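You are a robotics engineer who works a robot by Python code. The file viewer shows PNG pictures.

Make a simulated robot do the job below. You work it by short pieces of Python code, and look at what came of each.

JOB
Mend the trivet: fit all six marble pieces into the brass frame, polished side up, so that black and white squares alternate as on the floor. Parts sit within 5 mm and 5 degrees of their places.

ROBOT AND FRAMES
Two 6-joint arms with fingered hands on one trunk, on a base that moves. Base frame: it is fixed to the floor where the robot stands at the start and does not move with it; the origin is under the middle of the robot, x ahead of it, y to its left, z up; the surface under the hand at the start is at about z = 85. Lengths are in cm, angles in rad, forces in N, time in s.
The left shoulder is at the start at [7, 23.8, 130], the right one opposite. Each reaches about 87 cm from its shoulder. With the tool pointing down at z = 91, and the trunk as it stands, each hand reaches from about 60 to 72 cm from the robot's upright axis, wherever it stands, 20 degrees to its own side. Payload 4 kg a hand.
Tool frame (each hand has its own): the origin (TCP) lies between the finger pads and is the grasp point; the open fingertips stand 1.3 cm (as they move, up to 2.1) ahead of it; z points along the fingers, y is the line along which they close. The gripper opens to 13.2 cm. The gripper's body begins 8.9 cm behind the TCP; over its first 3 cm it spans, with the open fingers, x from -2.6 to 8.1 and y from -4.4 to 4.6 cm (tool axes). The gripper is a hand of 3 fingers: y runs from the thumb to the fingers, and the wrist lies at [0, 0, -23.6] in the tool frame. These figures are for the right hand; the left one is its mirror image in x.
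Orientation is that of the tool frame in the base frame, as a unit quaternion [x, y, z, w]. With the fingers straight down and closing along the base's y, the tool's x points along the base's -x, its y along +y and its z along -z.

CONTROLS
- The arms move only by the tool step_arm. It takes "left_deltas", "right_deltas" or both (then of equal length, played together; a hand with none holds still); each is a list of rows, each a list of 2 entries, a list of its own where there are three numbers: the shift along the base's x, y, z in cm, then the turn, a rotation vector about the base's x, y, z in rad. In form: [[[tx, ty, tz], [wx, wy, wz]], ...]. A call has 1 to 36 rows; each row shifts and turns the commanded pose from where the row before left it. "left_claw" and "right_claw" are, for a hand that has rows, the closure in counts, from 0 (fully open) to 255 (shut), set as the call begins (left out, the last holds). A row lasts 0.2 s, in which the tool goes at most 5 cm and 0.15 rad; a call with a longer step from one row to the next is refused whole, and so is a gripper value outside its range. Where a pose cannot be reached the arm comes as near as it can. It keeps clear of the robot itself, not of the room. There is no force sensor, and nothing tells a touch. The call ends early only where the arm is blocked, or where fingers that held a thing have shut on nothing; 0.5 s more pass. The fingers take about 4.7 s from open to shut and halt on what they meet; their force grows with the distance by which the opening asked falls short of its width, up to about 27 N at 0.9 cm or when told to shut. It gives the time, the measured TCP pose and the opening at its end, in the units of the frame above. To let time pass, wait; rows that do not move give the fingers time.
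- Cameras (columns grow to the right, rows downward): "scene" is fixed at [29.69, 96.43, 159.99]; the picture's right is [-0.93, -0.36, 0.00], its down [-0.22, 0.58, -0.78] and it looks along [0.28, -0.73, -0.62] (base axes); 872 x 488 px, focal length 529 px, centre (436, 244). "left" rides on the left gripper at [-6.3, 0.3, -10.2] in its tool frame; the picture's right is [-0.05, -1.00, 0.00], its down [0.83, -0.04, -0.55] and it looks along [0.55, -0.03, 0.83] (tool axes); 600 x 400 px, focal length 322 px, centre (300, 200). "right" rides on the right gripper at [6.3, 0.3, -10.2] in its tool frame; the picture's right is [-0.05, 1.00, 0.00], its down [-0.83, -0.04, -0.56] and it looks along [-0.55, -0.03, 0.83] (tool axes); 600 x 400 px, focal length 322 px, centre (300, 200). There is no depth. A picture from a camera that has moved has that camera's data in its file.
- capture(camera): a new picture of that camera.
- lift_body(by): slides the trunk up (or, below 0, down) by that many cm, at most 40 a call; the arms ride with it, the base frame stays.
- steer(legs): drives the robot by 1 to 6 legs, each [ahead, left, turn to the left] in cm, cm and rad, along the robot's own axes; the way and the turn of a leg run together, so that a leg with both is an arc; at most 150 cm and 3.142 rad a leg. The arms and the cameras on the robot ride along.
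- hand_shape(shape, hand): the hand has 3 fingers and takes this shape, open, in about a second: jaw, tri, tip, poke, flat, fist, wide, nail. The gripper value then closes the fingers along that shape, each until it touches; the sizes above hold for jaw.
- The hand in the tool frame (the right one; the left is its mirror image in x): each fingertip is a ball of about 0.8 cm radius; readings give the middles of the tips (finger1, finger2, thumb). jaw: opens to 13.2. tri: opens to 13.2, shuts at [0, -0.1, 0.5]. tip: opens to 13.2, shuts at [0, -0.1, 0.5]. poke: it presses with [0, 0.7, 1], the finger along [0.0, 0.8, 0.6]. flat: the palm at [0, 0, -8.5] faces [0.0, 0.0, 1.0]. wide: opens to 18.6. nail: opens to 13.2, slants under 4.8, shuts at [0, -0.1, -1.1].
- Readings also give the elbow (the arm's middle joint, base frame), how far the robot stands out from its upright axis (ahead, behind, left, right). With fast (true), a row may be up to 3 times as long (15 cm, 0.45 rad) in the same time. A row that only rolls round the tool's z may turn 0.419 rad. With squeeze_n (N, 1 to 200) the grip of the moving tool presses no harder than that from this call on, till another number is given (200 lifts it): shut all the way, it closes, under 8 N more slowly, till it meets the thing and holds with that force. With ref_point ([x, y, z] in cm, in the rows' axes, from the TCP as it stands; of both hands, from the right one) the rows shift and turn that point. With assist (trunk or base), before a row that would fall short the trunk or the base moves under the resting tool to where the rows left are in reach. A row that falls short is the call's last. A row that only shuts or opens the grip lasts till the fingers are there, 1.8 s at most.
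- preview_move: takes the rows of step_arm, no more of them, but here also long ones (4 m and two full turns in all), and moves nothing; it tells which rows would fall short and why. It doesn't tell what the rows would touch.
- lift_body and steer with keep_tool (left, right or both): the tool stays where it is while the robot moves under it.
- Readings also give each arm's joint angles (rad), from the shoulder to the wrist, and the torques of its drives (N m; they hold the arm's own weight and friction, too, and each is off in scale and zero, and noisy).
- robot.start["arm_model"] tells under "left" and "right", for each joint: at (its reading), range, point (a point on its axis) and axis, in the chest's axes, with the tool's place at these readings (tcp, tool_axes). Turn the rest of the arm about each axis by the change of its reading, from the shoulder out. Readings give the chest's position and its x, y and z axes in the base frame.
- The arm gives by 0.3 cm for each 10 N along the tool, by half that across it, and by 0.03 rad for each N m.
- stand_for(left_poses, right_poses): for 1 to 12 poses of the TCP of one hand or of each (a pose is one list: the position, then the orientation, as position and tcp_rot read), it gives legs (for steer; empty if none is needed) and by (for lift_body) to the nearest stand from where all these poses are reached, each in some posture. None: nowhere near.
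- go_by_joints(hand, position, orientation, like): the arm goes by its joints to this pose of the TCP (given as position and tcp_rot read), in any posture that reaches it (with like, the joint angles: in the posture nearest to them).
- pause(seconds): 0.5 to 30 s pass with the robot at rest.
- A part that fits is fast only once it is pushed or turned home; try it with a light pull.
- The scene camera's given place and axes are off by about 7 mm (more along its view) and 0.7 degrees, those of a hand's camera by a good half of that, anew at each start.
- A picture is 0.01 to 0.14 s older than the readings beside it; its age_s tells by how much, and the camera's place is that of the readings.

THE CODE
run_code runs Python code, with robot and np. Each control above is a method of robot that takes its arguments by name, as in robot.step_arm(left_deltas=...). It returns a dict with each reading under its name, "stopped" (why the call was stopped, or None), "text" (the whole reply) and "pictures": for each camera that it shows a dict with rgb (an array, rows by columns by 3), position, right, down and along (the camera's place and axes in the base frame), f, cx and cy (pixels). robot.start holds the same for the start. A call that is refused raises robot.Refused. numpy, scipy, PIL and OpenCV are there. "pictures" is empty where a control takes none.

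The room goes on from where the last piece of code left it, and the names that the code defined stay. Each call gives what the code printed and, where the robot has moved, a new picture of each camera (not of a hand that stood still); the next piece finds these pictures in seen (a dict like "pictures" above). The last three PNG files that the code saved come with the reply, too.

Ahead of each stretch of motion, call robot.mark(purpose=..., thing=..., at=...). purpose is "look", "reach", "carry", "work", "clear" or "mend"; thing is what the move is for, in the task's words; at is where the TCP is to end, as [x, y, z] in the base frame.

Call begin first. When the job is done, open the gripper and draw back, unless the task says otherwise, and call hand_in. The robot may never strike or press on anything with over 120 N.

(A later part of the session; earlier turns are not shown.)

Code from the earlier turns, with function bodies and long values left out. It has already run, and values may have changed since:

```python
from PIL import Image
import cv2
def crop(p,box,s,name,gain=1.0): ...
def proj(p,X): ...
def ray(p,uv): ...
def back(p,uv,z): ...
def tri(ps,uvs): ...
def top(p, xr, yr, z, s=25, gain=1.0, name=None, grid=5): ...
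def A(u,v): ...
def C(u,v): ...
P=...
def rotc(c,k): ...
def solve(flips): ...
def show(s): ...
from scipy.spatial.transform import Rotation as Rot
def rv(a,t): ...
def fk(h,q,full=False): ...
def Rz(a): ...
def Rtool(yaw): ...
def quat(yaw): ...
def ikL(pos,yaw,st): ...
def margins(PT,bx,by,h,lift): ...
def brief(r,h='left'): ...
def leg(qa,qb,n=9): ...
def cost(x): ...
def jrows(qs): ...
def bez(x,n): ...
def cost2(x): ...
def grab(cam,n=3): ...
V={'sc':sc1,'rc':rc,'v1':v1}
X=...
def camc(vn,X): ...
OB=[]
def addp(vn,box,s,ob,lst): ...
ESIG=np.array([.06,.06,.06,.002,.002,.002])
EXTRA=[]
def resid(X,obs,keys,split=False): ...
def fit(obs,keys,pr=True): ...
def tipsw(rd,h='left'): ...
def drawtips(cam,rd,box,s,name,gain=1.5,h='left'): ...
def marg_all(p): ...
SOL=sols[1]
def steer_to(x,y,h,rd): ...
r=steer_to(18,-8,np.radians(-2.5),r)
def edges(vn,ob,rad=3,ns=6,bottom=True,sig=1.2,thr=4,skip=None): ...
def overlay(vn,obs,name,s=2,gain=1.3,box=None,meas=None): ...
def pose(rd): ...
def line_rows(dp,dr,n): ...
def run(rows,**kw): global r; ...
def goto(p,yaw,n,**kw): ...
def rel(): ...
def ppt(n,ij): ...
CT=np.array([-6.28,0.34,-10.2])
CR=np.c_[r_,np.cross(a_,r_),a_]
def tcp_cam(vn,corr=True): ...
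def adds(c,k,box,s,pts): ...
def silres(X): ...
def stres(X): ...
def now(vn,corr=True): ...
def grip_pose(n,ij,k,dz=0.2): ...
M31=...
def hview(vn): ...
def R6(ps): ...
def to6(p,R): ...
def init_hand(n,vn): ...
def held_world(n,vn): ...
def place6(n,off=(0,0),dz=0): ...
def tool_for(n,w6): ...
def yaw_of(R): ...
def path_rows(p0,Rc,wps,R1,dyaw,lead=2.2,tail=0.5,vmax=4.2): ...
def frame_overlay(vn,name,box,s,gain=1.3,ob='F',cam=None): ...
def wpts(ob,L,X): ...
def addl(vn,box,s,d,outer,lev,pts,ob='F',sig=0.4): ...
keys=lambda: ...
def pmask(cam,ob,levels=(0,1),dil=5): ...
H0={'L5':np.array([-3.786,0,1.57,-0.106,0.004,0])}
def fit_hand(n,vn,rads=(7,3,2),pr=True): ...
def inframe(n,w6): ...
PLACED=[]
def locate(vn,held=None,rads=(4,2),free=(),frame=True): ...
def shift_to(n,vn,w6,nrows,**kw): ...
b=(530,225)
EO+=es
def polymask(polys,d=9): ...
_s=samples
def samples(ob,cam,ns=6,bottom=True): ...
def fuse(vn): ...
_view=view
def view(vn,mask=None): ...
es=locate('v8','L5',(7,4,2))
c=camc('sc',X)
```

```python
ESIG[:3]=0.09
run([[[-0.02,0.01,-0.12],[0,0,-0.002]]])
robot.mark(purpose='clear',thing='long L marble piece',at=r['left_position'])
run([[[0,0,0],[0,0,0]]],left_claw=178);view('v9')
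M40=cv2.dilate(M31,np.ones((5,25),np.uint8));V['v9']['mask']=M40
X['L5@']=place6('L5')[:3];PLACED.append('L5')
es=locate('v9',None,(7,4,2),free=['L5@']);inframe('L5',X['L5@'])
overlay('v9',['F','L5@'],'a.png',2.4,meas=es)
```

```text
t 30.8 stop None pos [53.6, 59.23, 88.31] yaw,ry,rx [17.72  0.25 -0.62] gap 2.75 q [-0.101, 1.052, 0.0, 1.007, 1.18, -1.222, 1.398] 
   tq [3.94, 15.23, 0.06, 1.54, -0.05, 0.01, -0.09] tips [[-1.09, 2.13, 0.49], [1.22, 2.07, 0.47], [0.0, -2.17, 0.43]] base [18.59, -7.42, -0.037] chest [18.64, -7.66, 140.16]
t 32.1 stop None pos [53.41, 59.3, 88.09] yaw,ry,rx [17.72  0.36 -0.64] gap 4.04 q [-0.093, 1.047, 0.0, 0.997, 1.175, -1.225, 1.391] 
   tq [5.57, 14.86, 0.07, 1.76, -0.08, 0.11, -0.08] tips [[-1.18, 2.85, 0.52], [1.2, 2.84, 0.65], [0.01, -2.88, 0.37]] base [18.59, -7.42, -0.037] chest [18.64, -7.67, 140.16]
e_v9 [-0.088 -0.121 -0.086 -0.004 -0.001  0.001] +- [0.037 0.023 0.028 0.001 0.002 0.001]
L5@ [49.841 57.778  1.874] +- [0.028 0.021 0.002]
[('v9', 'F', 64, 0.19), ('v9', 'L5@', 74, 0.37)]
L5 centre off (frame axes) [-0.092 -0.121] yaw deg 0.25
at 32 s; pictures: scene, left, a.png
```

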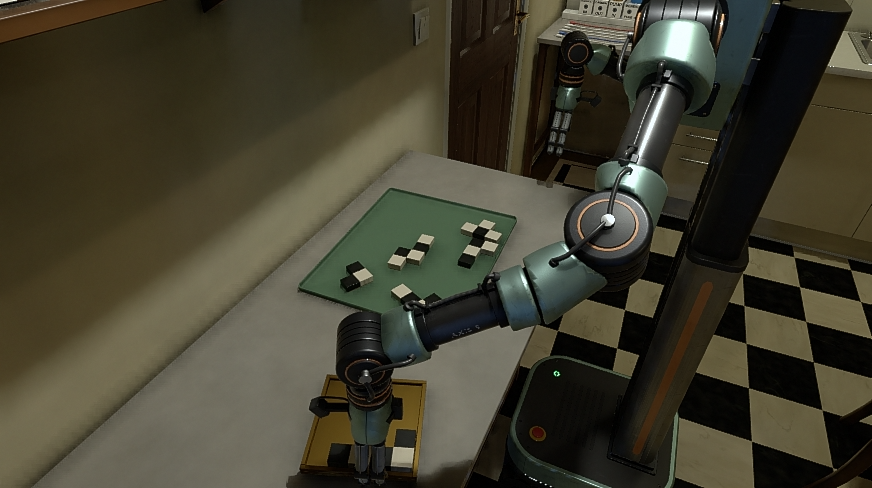

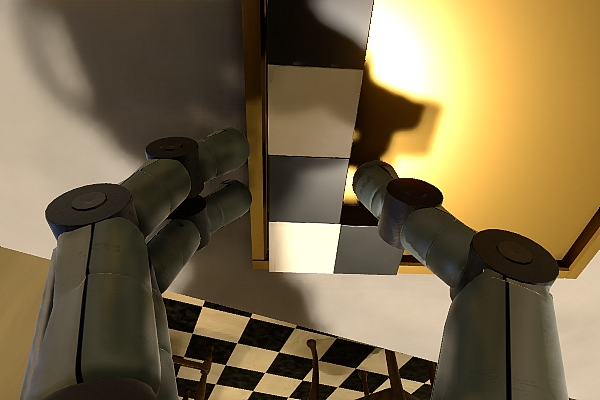

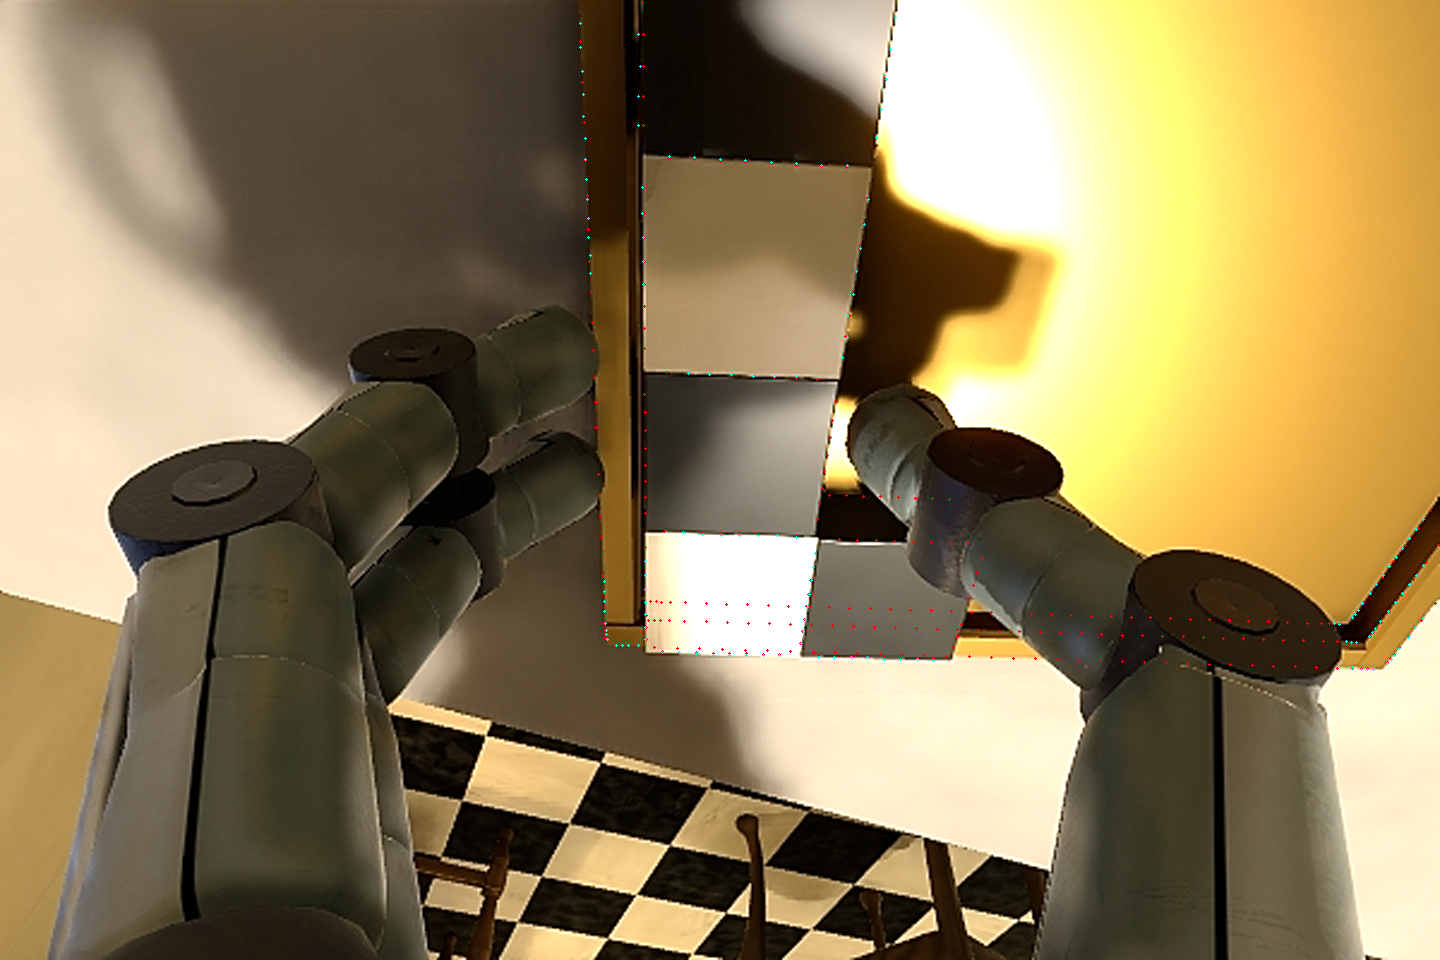

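```python
def fit6(n,vn,rads=(4,2),skip=None,pr=True):
    X[n+'w']=np.r_[X[n+'@'],X['zf']+X['th'],0,0];old=EXTRA[:];EXTRA[:]=[]
    for rad in rads:
        e=edges(vn,n+'w',rad,ns=12,bottom=False,sig=0.6,skip=skip);fit([e],[n+'w'],pr and rad==rads[-1])
    EXTRA[:]=old;w=X.pop(n+'w');inframe(n,w);return w
M40=polymask([[(15,400),(55,260),(56,235),(44,210),(70,187),(122,182),(147,160),(145,146),(170,136),(198,139),(232,126),(250,140),(252,205),(208,238),(160,295),(170,400)],[(438,400),(442,315),(452,290),(402,252),(378,235),(378,217),(352,190),(355,170),(375,159),(400,177),(440,187),(478,228),(545,240),(560,275),(565,400)]],7)
V['v9']['mask']=M40
es=[edges('v9','F',2,ns=14,sig=.6,skip=pmask(camc('v9',X),'L5@'))];old=EXTRA[:];EXTRA[:]=[];fit(es,['e_v9']);EXTRA[:]=old
w=fit6('L5','v9')
crop(V['v9'],(320,130,430,290),6,'a.png',1.5)
crop(V['v9']['scene'],(290,400,440,488),8,'b.png',1.8)
crop(V['v7'],(530,225,600,285),14,'c.png',4)
```

```text
e_v9 [-0.024 -0.157 -0.022 -0.     0.    -0.001] +- [0.032 0.02  0.028 0.001 0.002 0.001]
[('v9', 'F', 72, 0.13)]
L5w [49.928 57.816  1.873 87.718  0.002 -0.003] +- [0.007 0.006 0.001 0.011 0.003 0.003]
[('v9', 'L5w', 153, 0.16)]
L5 centre off (frame axes) [ 0.002 -0.113] yaw deg 0.22 dz 0.15 tilt [ 0.002 -0.003]
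at 32 s; pictures: a.png, b.png, c.png
```

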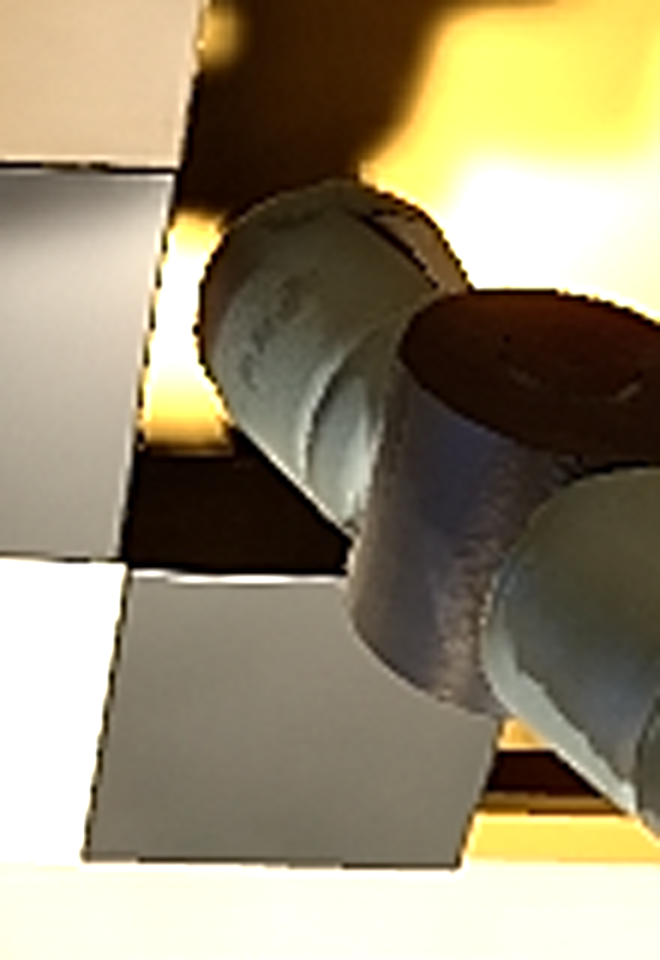

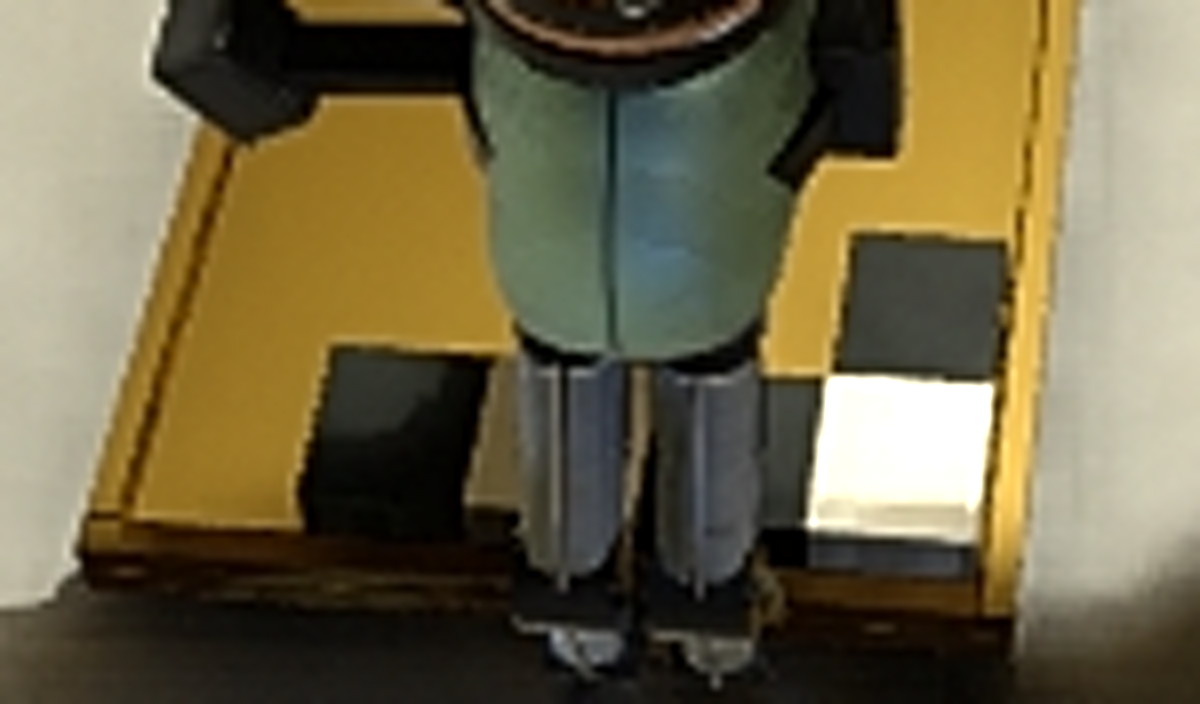

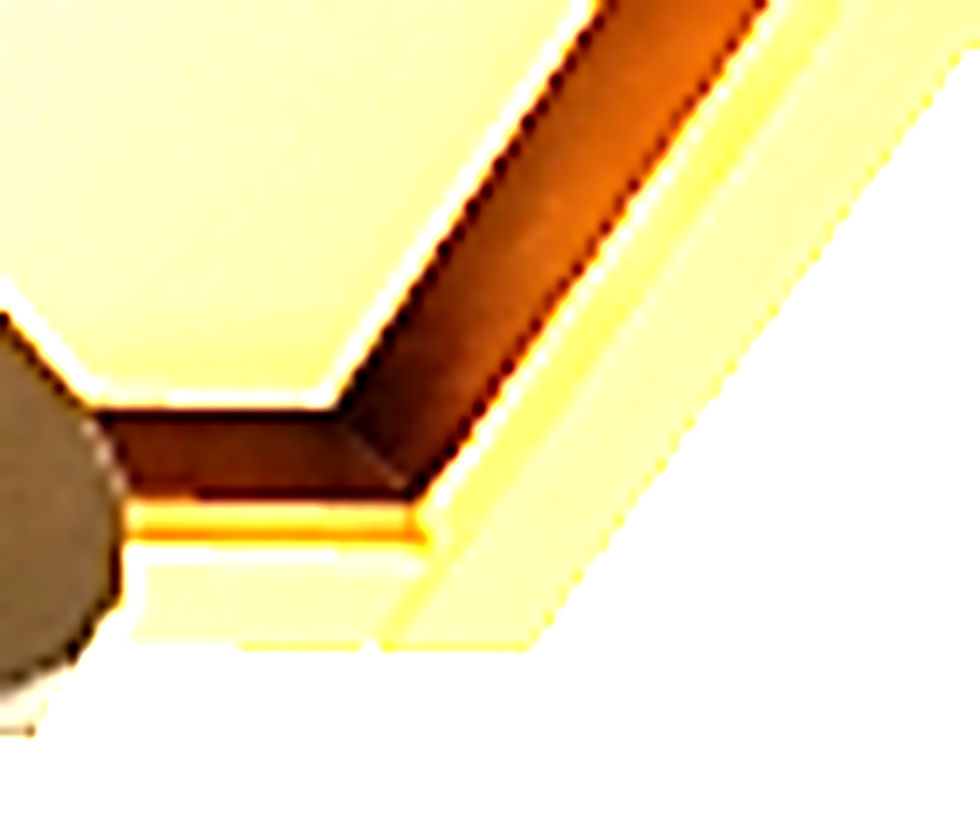

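```python
X['zp']=np.array([w[3]]);X['L5@']=w[:3].copy()
_w2=wpts
def wpts(ob,L,X):
    W=_w2(ob,L,X)
    if '@' in ob: W[:,2]+=X['zp'][0]-X['zf'][0]-X['th'][0]
    return W
def place6(n,off=(0,0),dz=0):
    k,a,b=SOL[n][:3];F=X['F']
    xy=F[:2]+(Rz(F[2])@np.array([(a-2)*3.2+off[0],(b-2)*3.2+off[1],0]))[:2]
    return np.r_[xy,F[2]+k*np.pi/2,X['zp'][0]+dz,0,0]
def fdir(x,y,z=0): return Rz(X['F'][2])@np.array([x,y,z],float)
EO+=locate('v8','L5',(2,)) if False else []
es9=locate('v9',None,(2,),free=['L5@'])
p9=tcp_cam('v9')[0];print(p9,Rz(-X['F'][2])@(p9-np.r_[X['F'][:2],0]))
robot.mark(purpose='work',thing='long L marble piece',at=(p9+fdir(0,.58,-.18)).tolist())
run([[fdir(0,.25,-.15).tolist(),[0,0,0]],[fdir(-.02,.2,-.03).tolist(),[0,0,0]],[fdir(-.03,.13,0).tolist(),[0,0,0]]]);view('v10',M40)
X['e_v10'][:3]=[-.03,-.1,0];X['L5@']=place6('L5')[:3]
es=locate('v10',None,(7,4,2),free=['L5@']);inframe('L5',X['L5@']);fit6('L5','v10');print(tcp_cam('v10')[0])
overlay('v10',['F','L5@'],'a.png',2.4,meas=es)
```

```text
e_v9 [-0.015 -0.148 -0.028 -0.     0.001 -0.001] +- [0.034 0.021 0.025 0.001 0.002 0.001]
L5@ [49.928 57.819  1.874] +- [0.024 0.017 0.002]
[('v9', 'F', 72, 0.11), ('v9', 'L5@', 103, 0.18)]
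[53.42686462 59.1417566  88.07365378] [-2.66652627  6.50939609 88.07365378]
t 33.2 stop None pos [53.37, 59.8, 87.97] yaw,ry,rx [17.72  0.35 -0.75] gap 3.95 q [-0.077, 1.042, 0.0, 0.969, 1.171, -1.223, 1.367] 
   tq [4.43, 15.73, 0.03, 1.85, -0.12, 0.21, -0.03] tips [[-1.21, 2.7, 0.45], [1.15, 2.79, 0.56], [0.01, -3.01, 0.53]] base [18.59, -7.42, -0.037] chest [18.64, -7.67, 140.16]
e_v10 [-0.092 -0.196 -0.058  0.     0.001 -0.001] +- [0.033 0.019 0.025 0.001 0.002 0.001]
L5@ [49.919 57.877  1.878] +- [0.023 0.016 0.002]
[('v10', 'F', 83, 0.14), ('v10', 'L5@', 97, 0.19)]
L5 centre off (frame axes) [ 0.014 -0.034] yaw deg 0.48
L5w [49.916 57.875  1.878 87.71   0.     0.   ] +- [0.007 0.006 0.001 0.012 0.004 0.003]
[('v10', 'L5w', 145, 0.16)]
L5 centre off (frame axes) [ 0.01  -0.036] yaw deg 0.48 dz -0.01 tilt [0. 0.]
[53.28167944 59.58387508 87.94241976]
at 33 s; pictures: scene, left, a.png
```

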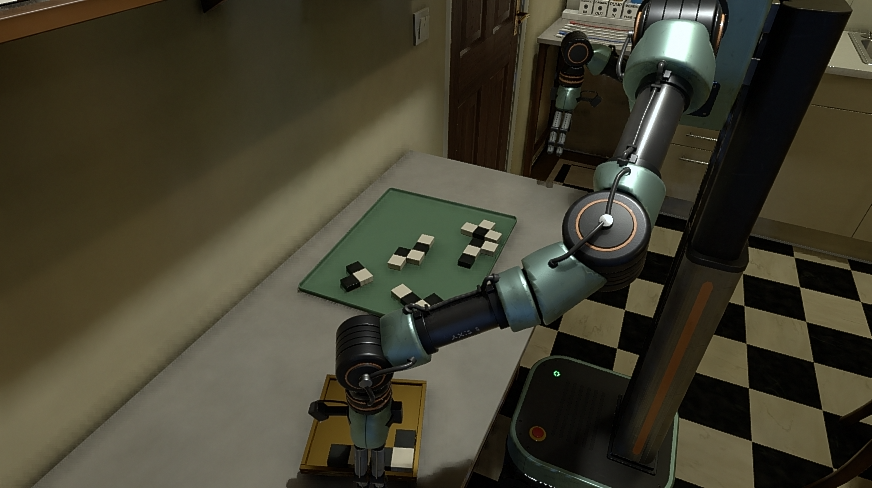

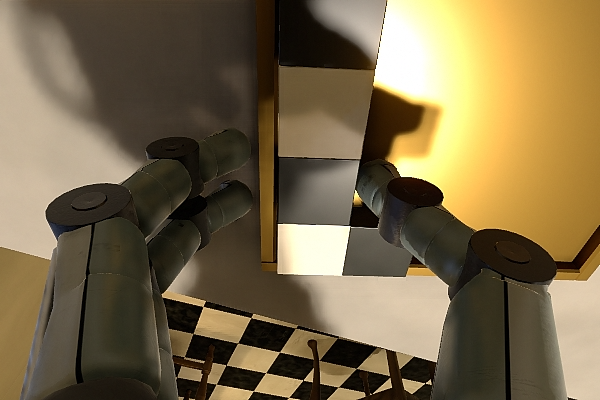

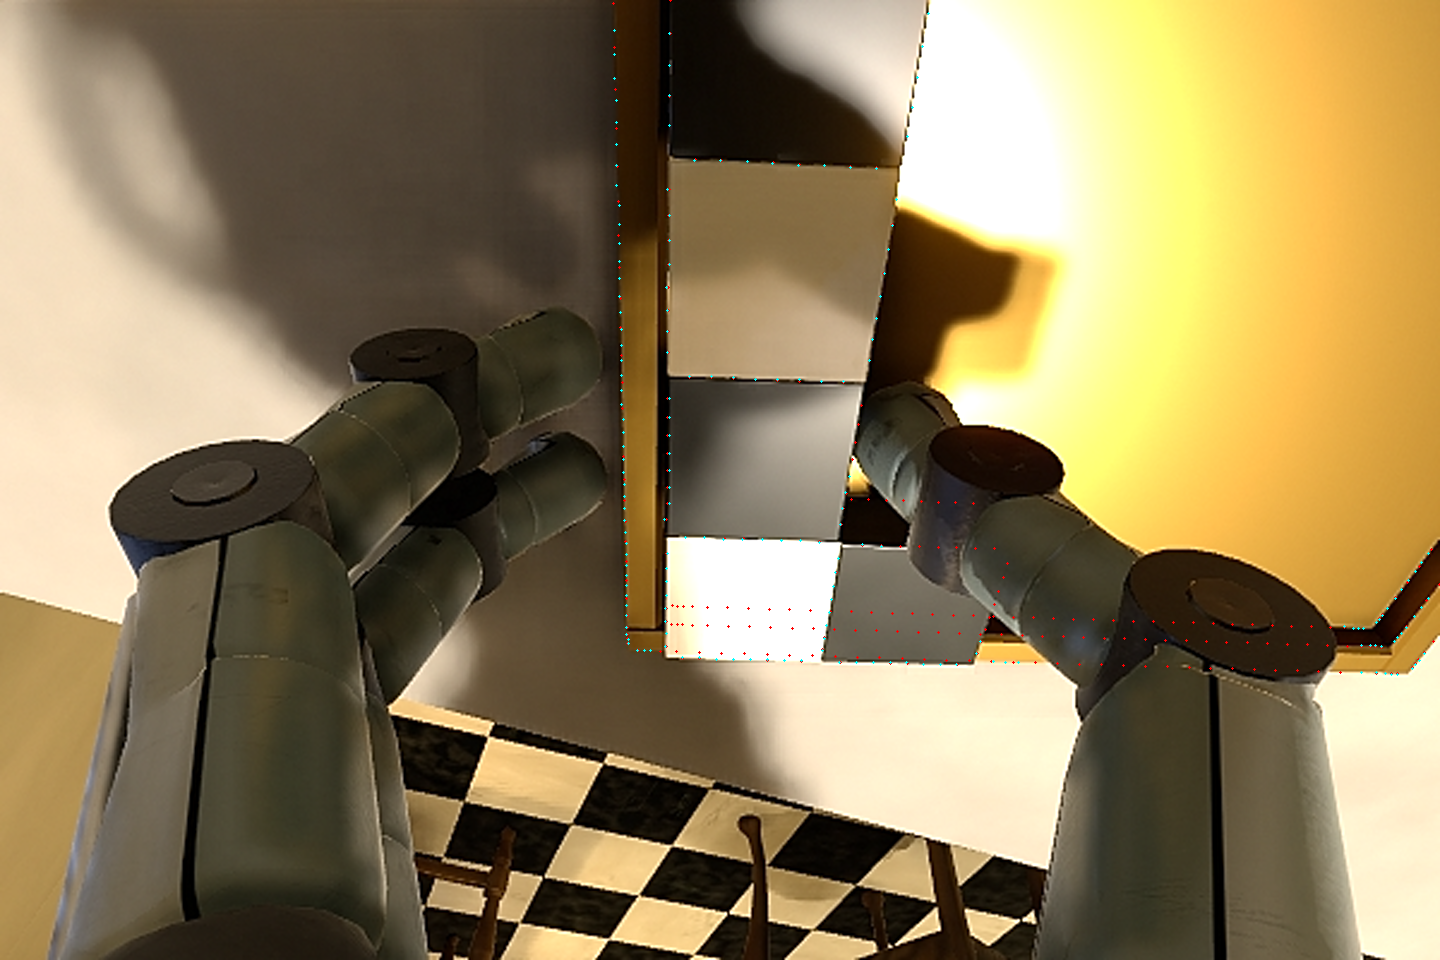

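```python
E10=es
run([[fdir(-.06,.17,-.02).tolist(),[0,0,0]]]);view('v11',M40)
X['e_v11'][:3]=[-.05,-.17,-.03];X['L5@']=place6('L5')[:3]
es=locate('v11',None,(7,4,2),free=['L5@']);inframe('L5',X['L5@']);fit6('L5','v11');print(tcp_cam('v11')[0])
overlay('v11',['F','L5@'],'a.png',2.4,meas=es)
```

```text
t 33.8 stop None pos [53.04, 59.93, 87.9] yaw,ry,rx [17.72  0.35 -0.75] gap 4.05 q [-0.082, 1.044, 0.0, 0.963, 1.178, -1.218, 1.361] 
   tq [4.7, 15.55, -0.03, 1.41, -0.49, 0.12, -0.09] tips [[-1.21, 2.7, 0.45], [1.15, 2.79, 0.56], [0.01, -2.98, 0.41]] base [18.59, -7.42, -0.037] chest [18.61, -7.68, 140.15]
e_v11 [ 0.027 -0.159 -0.047 -0.     0.    -0.001] +- [0.032 0.019 0.026 0.001 0.002 0.001]
L5@ [49.849 58.003  1.87 ] +- [0.023 0.016 0.002]
[('v11', 'F', 81, 0.14), ('v11', 'L5@', 89, 0.16)]
L5 centre off (frame axes) [-0.021  0.075] yaw deg 0.01
L5w [49.85  58.003  1.87  87.716  0.    -0.002] +- [0.007 0.006 0.001 0.011 0.004 0.003]
[('v11', 'L5w', 139, 0.16)]
L5 centre off (frame axes) [-0.02   0.075] yaw deg 0.02 dz -0.0 tilt [ 0.    -0.002]
[53.08752705 59.72105213 87.86492267]
at 34 s; pictures: scene, a.png
```

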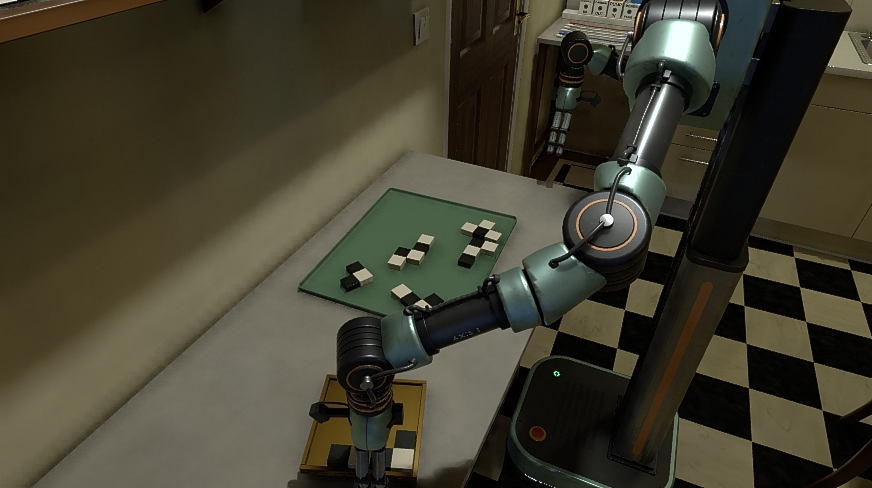

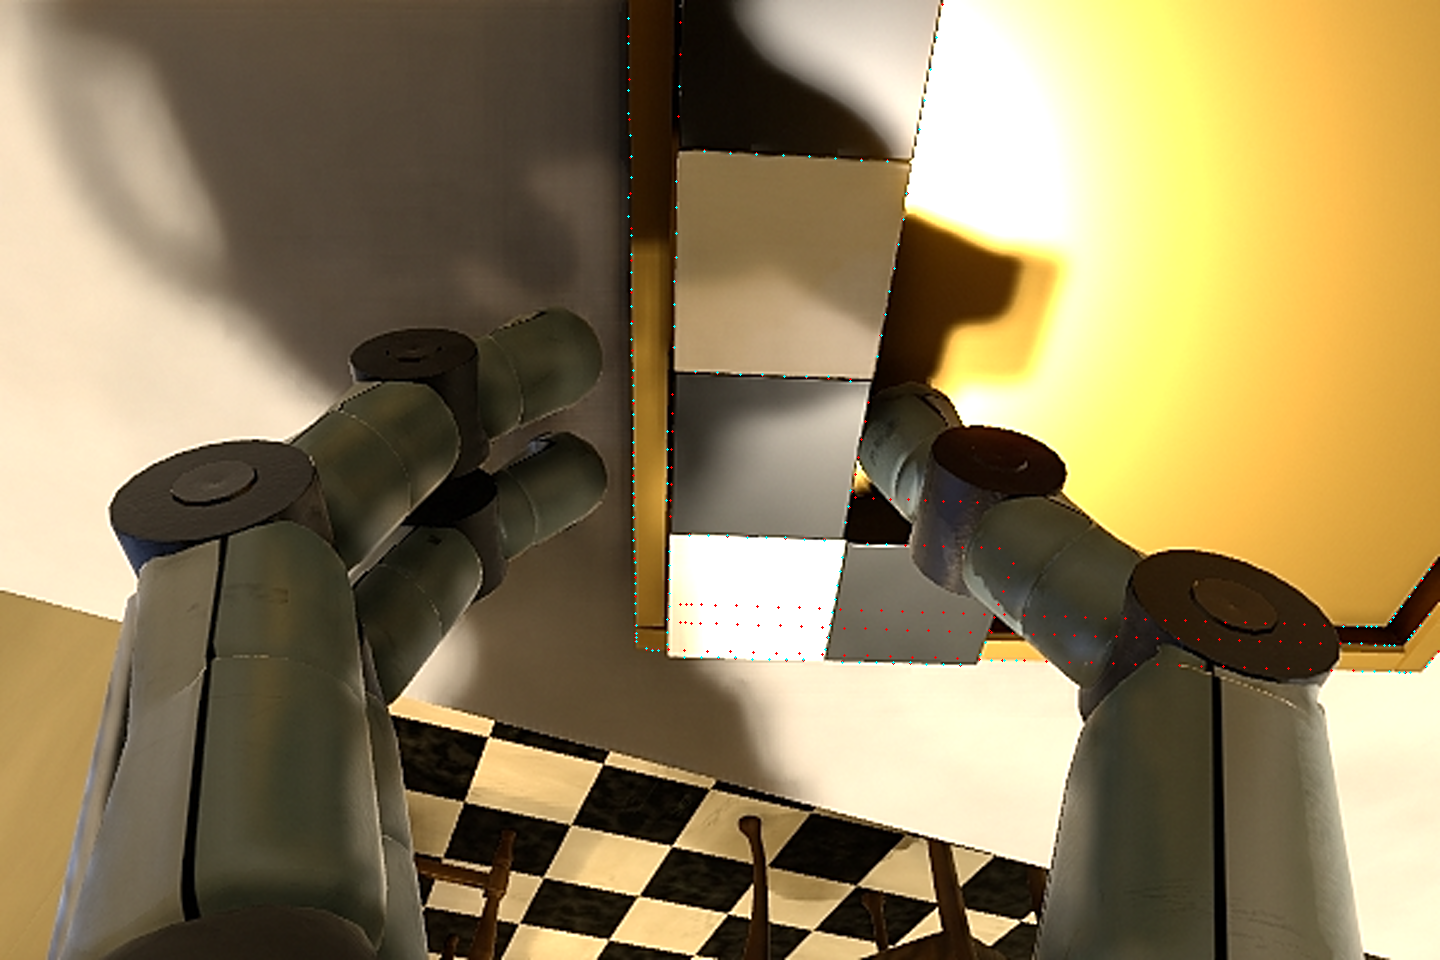

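```python
E11=es
EO+=[e for e in es9+E10 if e['ob']=='F']+E11
for _ in range(1): fit(OB+EO,keys(),False)
print({k:X[k].round(3).tolist() for k in X if k not in P and k!='L5h'});inframe('L5',X['L5@'])
def stand(): 
    x,y,h=r['robot x, y, heading'];c=r['chest position'];a=r['chest axes'][0];return (c[0]-.3,c[1]-.2,np.arctan2(a[1],a[0]),c[2]-129.9)
def check(n,ij,k):
    gp,psi=grip_pose(n,ij,k,0.3);w=place6(n);pp=np.r_[w[:2]+(Rz(w[2])@np.r_[ij,0])[:2]*3.2,88];ps2=w[2]+k*np.pi/2
    for p,a in((gp,psi),(gp+[0,0,2.5],psi),(pp,ps2),(pp+[0,0,2],ps2)):
        q=ikL(p,a,stand());print(n,k,p.round(1),round(np.degrees(a)),None if q is None else [x for x in q if x[5]<0][0].round(2),margins(p[None],*stand()).round(1))
print(np.round(ikL(r['left_position'],np.radians(17.7),stand()),2))
check('N5',(0.5,0),-1);check('N5',(1,0.5),0);check('La',(0.95,0),0);check('V3',(0.5,0.2),1);check('V3',(0.2,0.5),2)
```

```text
{'left': [0.015, 0.026, -0.443, -0.009, -0.006, 0.006], 'right': [0.138, 0.091, 0.299, -0.004, -0.002, 0.001], 'scene': [-0.597, -0.463, -0.643, 0.018, 0.005, -0.006], 'c': [3.197], 'g': [0.056], 'th': [1.393], 'zt': [87.001], 'F': [57.909, 53.816, 0.299], 'fi': [8.007], 'fo': [8.729], 'zr': [86.824], 'zf': [86.156], 'e_v1': [0.009, 0.006, 0.053, 0.0, -0.001, 0.001], 'e_v2': [-0.023, -0.03, -0.036, 0.0, 0.0, 0.002], 'e_v3': [0.012, 0.007, 0.034, 0.0, 0.001, -0.001], 'rb': [0.805, 0.849], 'e_v4': [0.017, 0.004, 0.03, -0.0, -0.0, -0.001], 'e_v5': [0.034, -0.009, 0.035, -0.0, 0.0, -0.001], 'e_v6': [-0.006, 0.06, -0.011, 0.0, 0.0, 0.001], 'ch': [0.122], 'zw': [86.718], 'e_v7': [-0.046, 0.049, 0.002, -0.0, 0.0, -0.001], 'e_v8': [0.0, -0.0, -0.0, -0.0, 0.0, -0.0], 'e_v9': [-0.006, -0.026, -0.011, -0.0, -0.0, -0.0], 'L5@': [49.849, 58.116, 1.87], 'zp': [87.699], 'e_v10': [-0.084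, -0.067, -0.052, 0.0, 0.0, -0.001], 'e_v11': [0.039, -0.032, -0.038, -0.0, -0.0, -0.0]}
L5 centre off (frame axes) [-0.036  0.083] yaw deg -0.0
[[-0.08  1.04  0.    0.96  1.16 -1.21  1.36]
 [-0.08  1.04  0.    0.96 -1.98  1.21 -1.78]]
N5 -1 [69.2 11.7 87.3] -89 [ 0.27 -0.06  0.    1.42 -0.05 -1.69  0.06] [[11.7 13.3 39.9  9.6]]
N5 -1 [69.2 11.7 89.8] -89 [ 0.27 -0.06  0.    1.49 -0.06 -1.76  0.06] [[13.1 12.4 37.8  7.3]]
N5 -1 [62.5 55.2 88. ] 107 [ 0.32  0.82  0.    0.81  0.79 -1.35  2.93] [[ 3.  62.8 12.2 19.7]]
N5 -1 [62.5 55.2 90. ] 107 [ 0.28  0.86  0.    0.9   0.83 -1.4   2.98] [[ 4.  62.1 10.4 18.3]]
N5 0 [70.7 13.4 87.3] 1 [ 0.31 -0.01  0.    1.36 -0.01 -1.67  1.63] [[10.6 15.8 40.  10.1]]
N5 0 [70.7 13.4 89.8] 1 [ 0.32 -0.01  0.    1.43 -0.01 -1.75  1.62] [[11.9 14.9 37.8  7.8]]
N5 0 [61.4 53.2 88. ] 197 [ 0.19  0.85  0.    0.98  0.85 -1.37 -1.67] [[ 5.  59.2 10.5 19.3]]
N5 0 [61.4 53.2 90. ] 197 [ 0.16  0.89  0.    1.05  0.89 -1.4  -1.63] [[ 5.9 58.5  8.7 18.2]]
La 0 [62.6 25.3 87.3] -28 [ 0.04  0.35  0.    1.64  0.35 -1.68  1.15] [[16.2 23.9 20.   9.8]]
La 0 [62.6 25.3 89.8] -28 [ 0.05  0.37  0.    1.71  0.38 -1.75  1.18] [[17.7 23.  17.9  7.8]]
La 0 [63.  48.7 88. ] 197 [ 0.17  0.79  0.    1.12  0.79 -1.42 -1.55] [[ 6.8 53.4 11.6 17.7]]
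La 0 [63.  48.7 90. ] 197 [ 0.15  0.83  0.    1.18  0.83 -1.45 -1.52] [[ 7.7 52.7  9.9 16.6]]
V3 1 [76.9 21.9 87.3] 58 [ 0.55  0.16  0.    0.99  0.14 -1.54  2.54] [[ 5.  28.5 41.  14. ]]
V3 1 [76.9 21.9 89.8] 58 [ 0.54  0.17  0.    1.08  0.14 -1.62  2.55] [[ 6.3 27.6 38.8 11.5]]
V3 1 [55.  46.9 88. ] 107 [-0.27  1.01  0.    1.47  1.04 -1.25 -2.9 ] [[12.7 47.3  3.9 22.8]]
V3 1 [55.  46.9 90. ] 107 [-0.32  1.09  0.    1.52  1.11 -1.23 -2.85] [[13.7 46.6  2.2 23.2]]
V3 2 [76.6 23.1 87.3] 148 [ 0.54  0.18  0.    1.    0.16 -1.54 -2.19] [[ 5.1 29.6 39.6 14. ]]
V3 2 [76.6 23.1 89.8] 148 [ 0.53  0.19  0.    1.09  0.17 -1.62 -2.18] [[ 6.4 28.7 37.4 11.5]]
V3 2 [53.8 47.5 88. ] 197 [-0.33  1.06  0.    1.48  1.09 -1.19 -1.32] [[12.9 47.7  2.9 24.4]]
V3 2 [53.8 47.5 90. ] 197 [-0.39  1.16  0.    1.54  1.17 -1.16 -1.27] [[14.  47.   1.2 25.3]]
at 34 s; pictures: none, as the robot has not moved
```

```python
def fmask(vn,rad=(1.0,1.45,1.75,1.7)):
    # rough capsule model of the fingers from the tip readings
    cam=camc('tool',X);m=np.zeros((400,600),np.uint8)
    for t,x in zip(V[vn]['rd']['left_fingertips'],(-1.21,1.21,0)):
        s=np.sign(t[1]);a=abs(t[1]);f=np.clip((a-2.1)/5.3,0,1)
        J=np.array([[x,t[1],.5],[x,s*(a+1.25-1.5*f*f-0.3*f),-1.1-.4*f],[x,s*(a+2.4-2.2*f*f-1.5*f),-3.9-.2*f],[x,s*2,-9.]])
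        for i in range(3):
            for u in np.linspace(0,1 if i<2 else .75,8):
                c=J[i]+(J[i+1]-J[i])*u;R_=rad[i]+(rad[i+1]-rad[i])*u
                d=c-cam['position'];d/=np.linalg.norm(d);e1=np.cross(d,[0,1,0]);e1/=np.linalg.norm(e1);e2=np.cross(d,e1);th=np.linspace(0,6.28,16)[:,None]
                cv2.fillConvexPoly(m,np.clip(proj(cam,c+R_*(e1*np.cos(th)+e2*np.sin(th))),-3000,3000).astype(np.int32),1)
    return m
def showmask(vn,name,s=2):
    im=np.array(Image.open(name));cs,_=cv2.findContours(V[vn]['mask'],cv2.RETR_LIST,cv2.CHAIN_APPROX_SIMPLE)
    cv2.drawContours(im,[(c*s).astype(np.int32) for c in cs],-1,(80,80,255),1);Image.fromarray(im).save(name)
def loc_tray(vn,names,rads=(8,4,2),free=()):
    old=EXTRA[:];EXTRA[:]=[]
    for rad in rads:
        es=[e for e in(edges(vn,n,rad,ns=8) for n in names) if e];fit(es,['e_'+vn]+list(free),rad==rads[-1])
    EXTRA[:]=old;return es
def grip_err(vn,gp,psi):
    p,R_=tcp_cam(vn);e=R_.T@(gp-p);print('grip err tool axes',e.round(2),'yaw',round(np.degrees((psi-yaw_of(R_)+np.pi)%(2*np.pi)-np.pi),2));return e
p0,Rc=tcp_cam('v11');gp,psi=grip_pose('N5',(1,0.5),0,0.15)
rows=path_rows(p0,Rc,[p0+fdir(0,-.2,1.8),[59,50,91.5],[69,20,92],gp+[0,0,2.2],gp],Rtool(psi),np.radians(-17),tail=2.5);print(len(rows))
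robot.mark(purpose='reach',thing='zigzag marble piece',at=gp.tolist())
run(rows,left_claw=104);view('v12');V['v12']['mask']=fmask('v12')
es=loc_tray('v12',['N5','La','Lb','T4']);grip_err('v12',gp,psi)
overlay('v12',['N5','La','Lb','T4','V3'],'a.png',2,meas=es);showmask('v12','a.png')
```

```text
17
t 38.4 stop None pos [70.73, 13.54, 87.38] yaw,ry,rx [ 0.92 -0.11  0.23] gap 7.8 q [0.304, -0.014, 0.0, 1.379, -0.017, -1.676, 1.627] 
   tq [12.49, 0.58, 0.07, 5.46, -0.04, 0.18, -0.08] tips [[-1.27, 4.69, 0.57], [1.17, 4.69, 0.55], [-0.03, -4.82, 0.39]] base [18.59, -7.42, -0.037] chest [18.83, -7.88, 140.29]
e_v12 [-0.049 -0.005 -0.058  0.001 -0.    -0.002] +- [0.019 0.023 0.032 0.002 0.001 0.001]
[('v12', 'N5', 96, 0.24), ('v12', 'Lb', 34, 0.31), ('v12', 'T4', 12, 1.12)]
grip err tool axes [ 0.02 -0.06  0.17] yaw -0.05
at 38 s; pictures: scene, left, a.png
```

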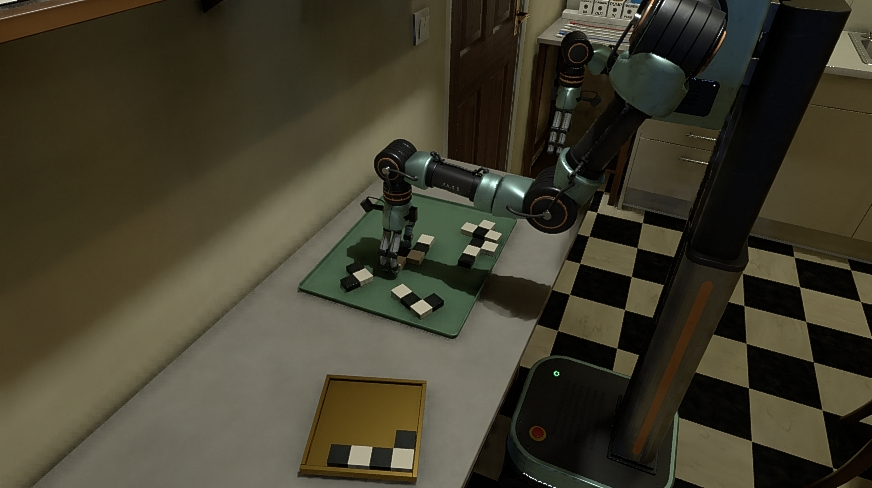

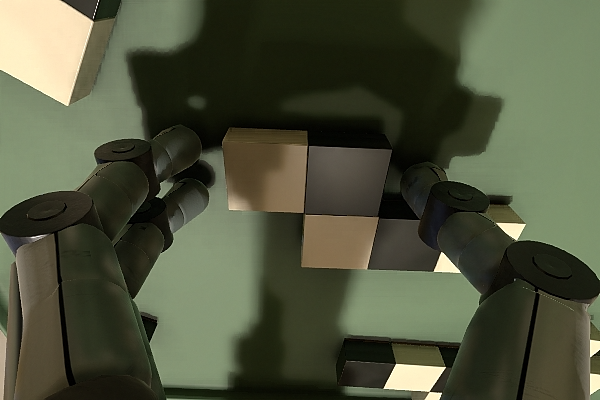

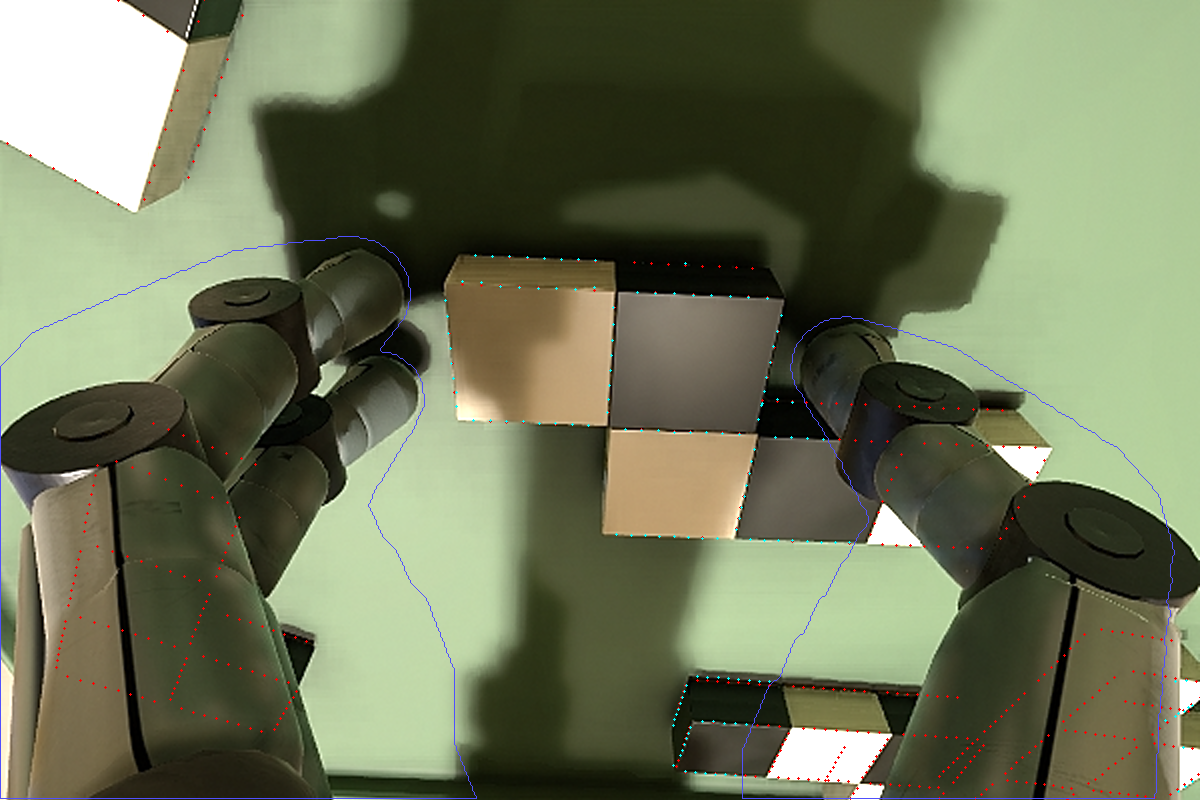

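```python
fmask.__defaults__=((0.95,1.25,1.42,1.2),)
V['v12']['mask']=fmask('v12');EO+=loc_tray('v12',['N5','Lb','V3'],(3,2))
Z=[[0,0,0],[0,0,0]]
run([[[0,-.04,-.15],[0,0,0]],Z],left_claw=255,squeeze_n=18);view('v13');V['v13']['mask']=fmask('v13')
es=loc_tray('v13',['V3','Lb'])
init_hand('N5','v13');H0['N5']=X['N5h'].copy();print(X['N5h']);e=fit_hand('N5','v13')
overlay('hv13',['N5h'],'a.png',2,meas=[e]);showmask('v13','a.png')
crop(V['v12'],(40,0,140,120),8,'b.png',1.3)
c=camc('sc',X);c['rgb']=V['v12']['scene']['rgb'];frame_overlay('sc','c.png',(290,365,440,488),8,1.5,cam=c)
```

```text
e_v12 [-0.062  0.007 -0.079  0.001 -0.    -0.001] +- [0.016 0.025 0.02  0.002 0.001 0.001]
[('v12', 'N5', 101, 0.27), ('v12', 'Lb', 51, 0.2), ('v12', 'V3', 25, 0.63)]
t 39.3 stop None pos [70.76, 13.48, 87.11] yaw,ry,rx [ 0.92 -0.11  0.34] gap 6.14 q [0.304, -0.012, 0.0, 1.372, -0.016, -1.67, 1.627] 
   tq [11.75, 0.1, 0.0, 5.99, 0.03, 0.09, -0.07] tips [[-1.19, 3.85, 0.44], [1.26, 3.8, 0.64], [0.07, -4.11, 0.41]] base [18.59, -7.42, -0.037] chest [18.83, -7.9, 140.29]
e_v13 [-0.125  0.1    0.011  0.001  0.001 -0.001] +- [0.023 0.035 0.033 0.002 0.002 0.001]
[('v13', 'V3', 25, 0.15), ('v13', 'Lb', 44, 0.25)]
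[-3.18679595 -1.80702644 -0.00154613 -0.0710851  -0.0062441   0.00236879]
N5h [-3.236 -1.724  0.009 -0.101 -0.008  0.001] +- [0.018 0.011 0.003 0.022 0.004 0.004]
[('hv13', 'N5h', 91, 0.2)]
at 39 s; pictures: scene, left, a.png, b.png, c.png
```

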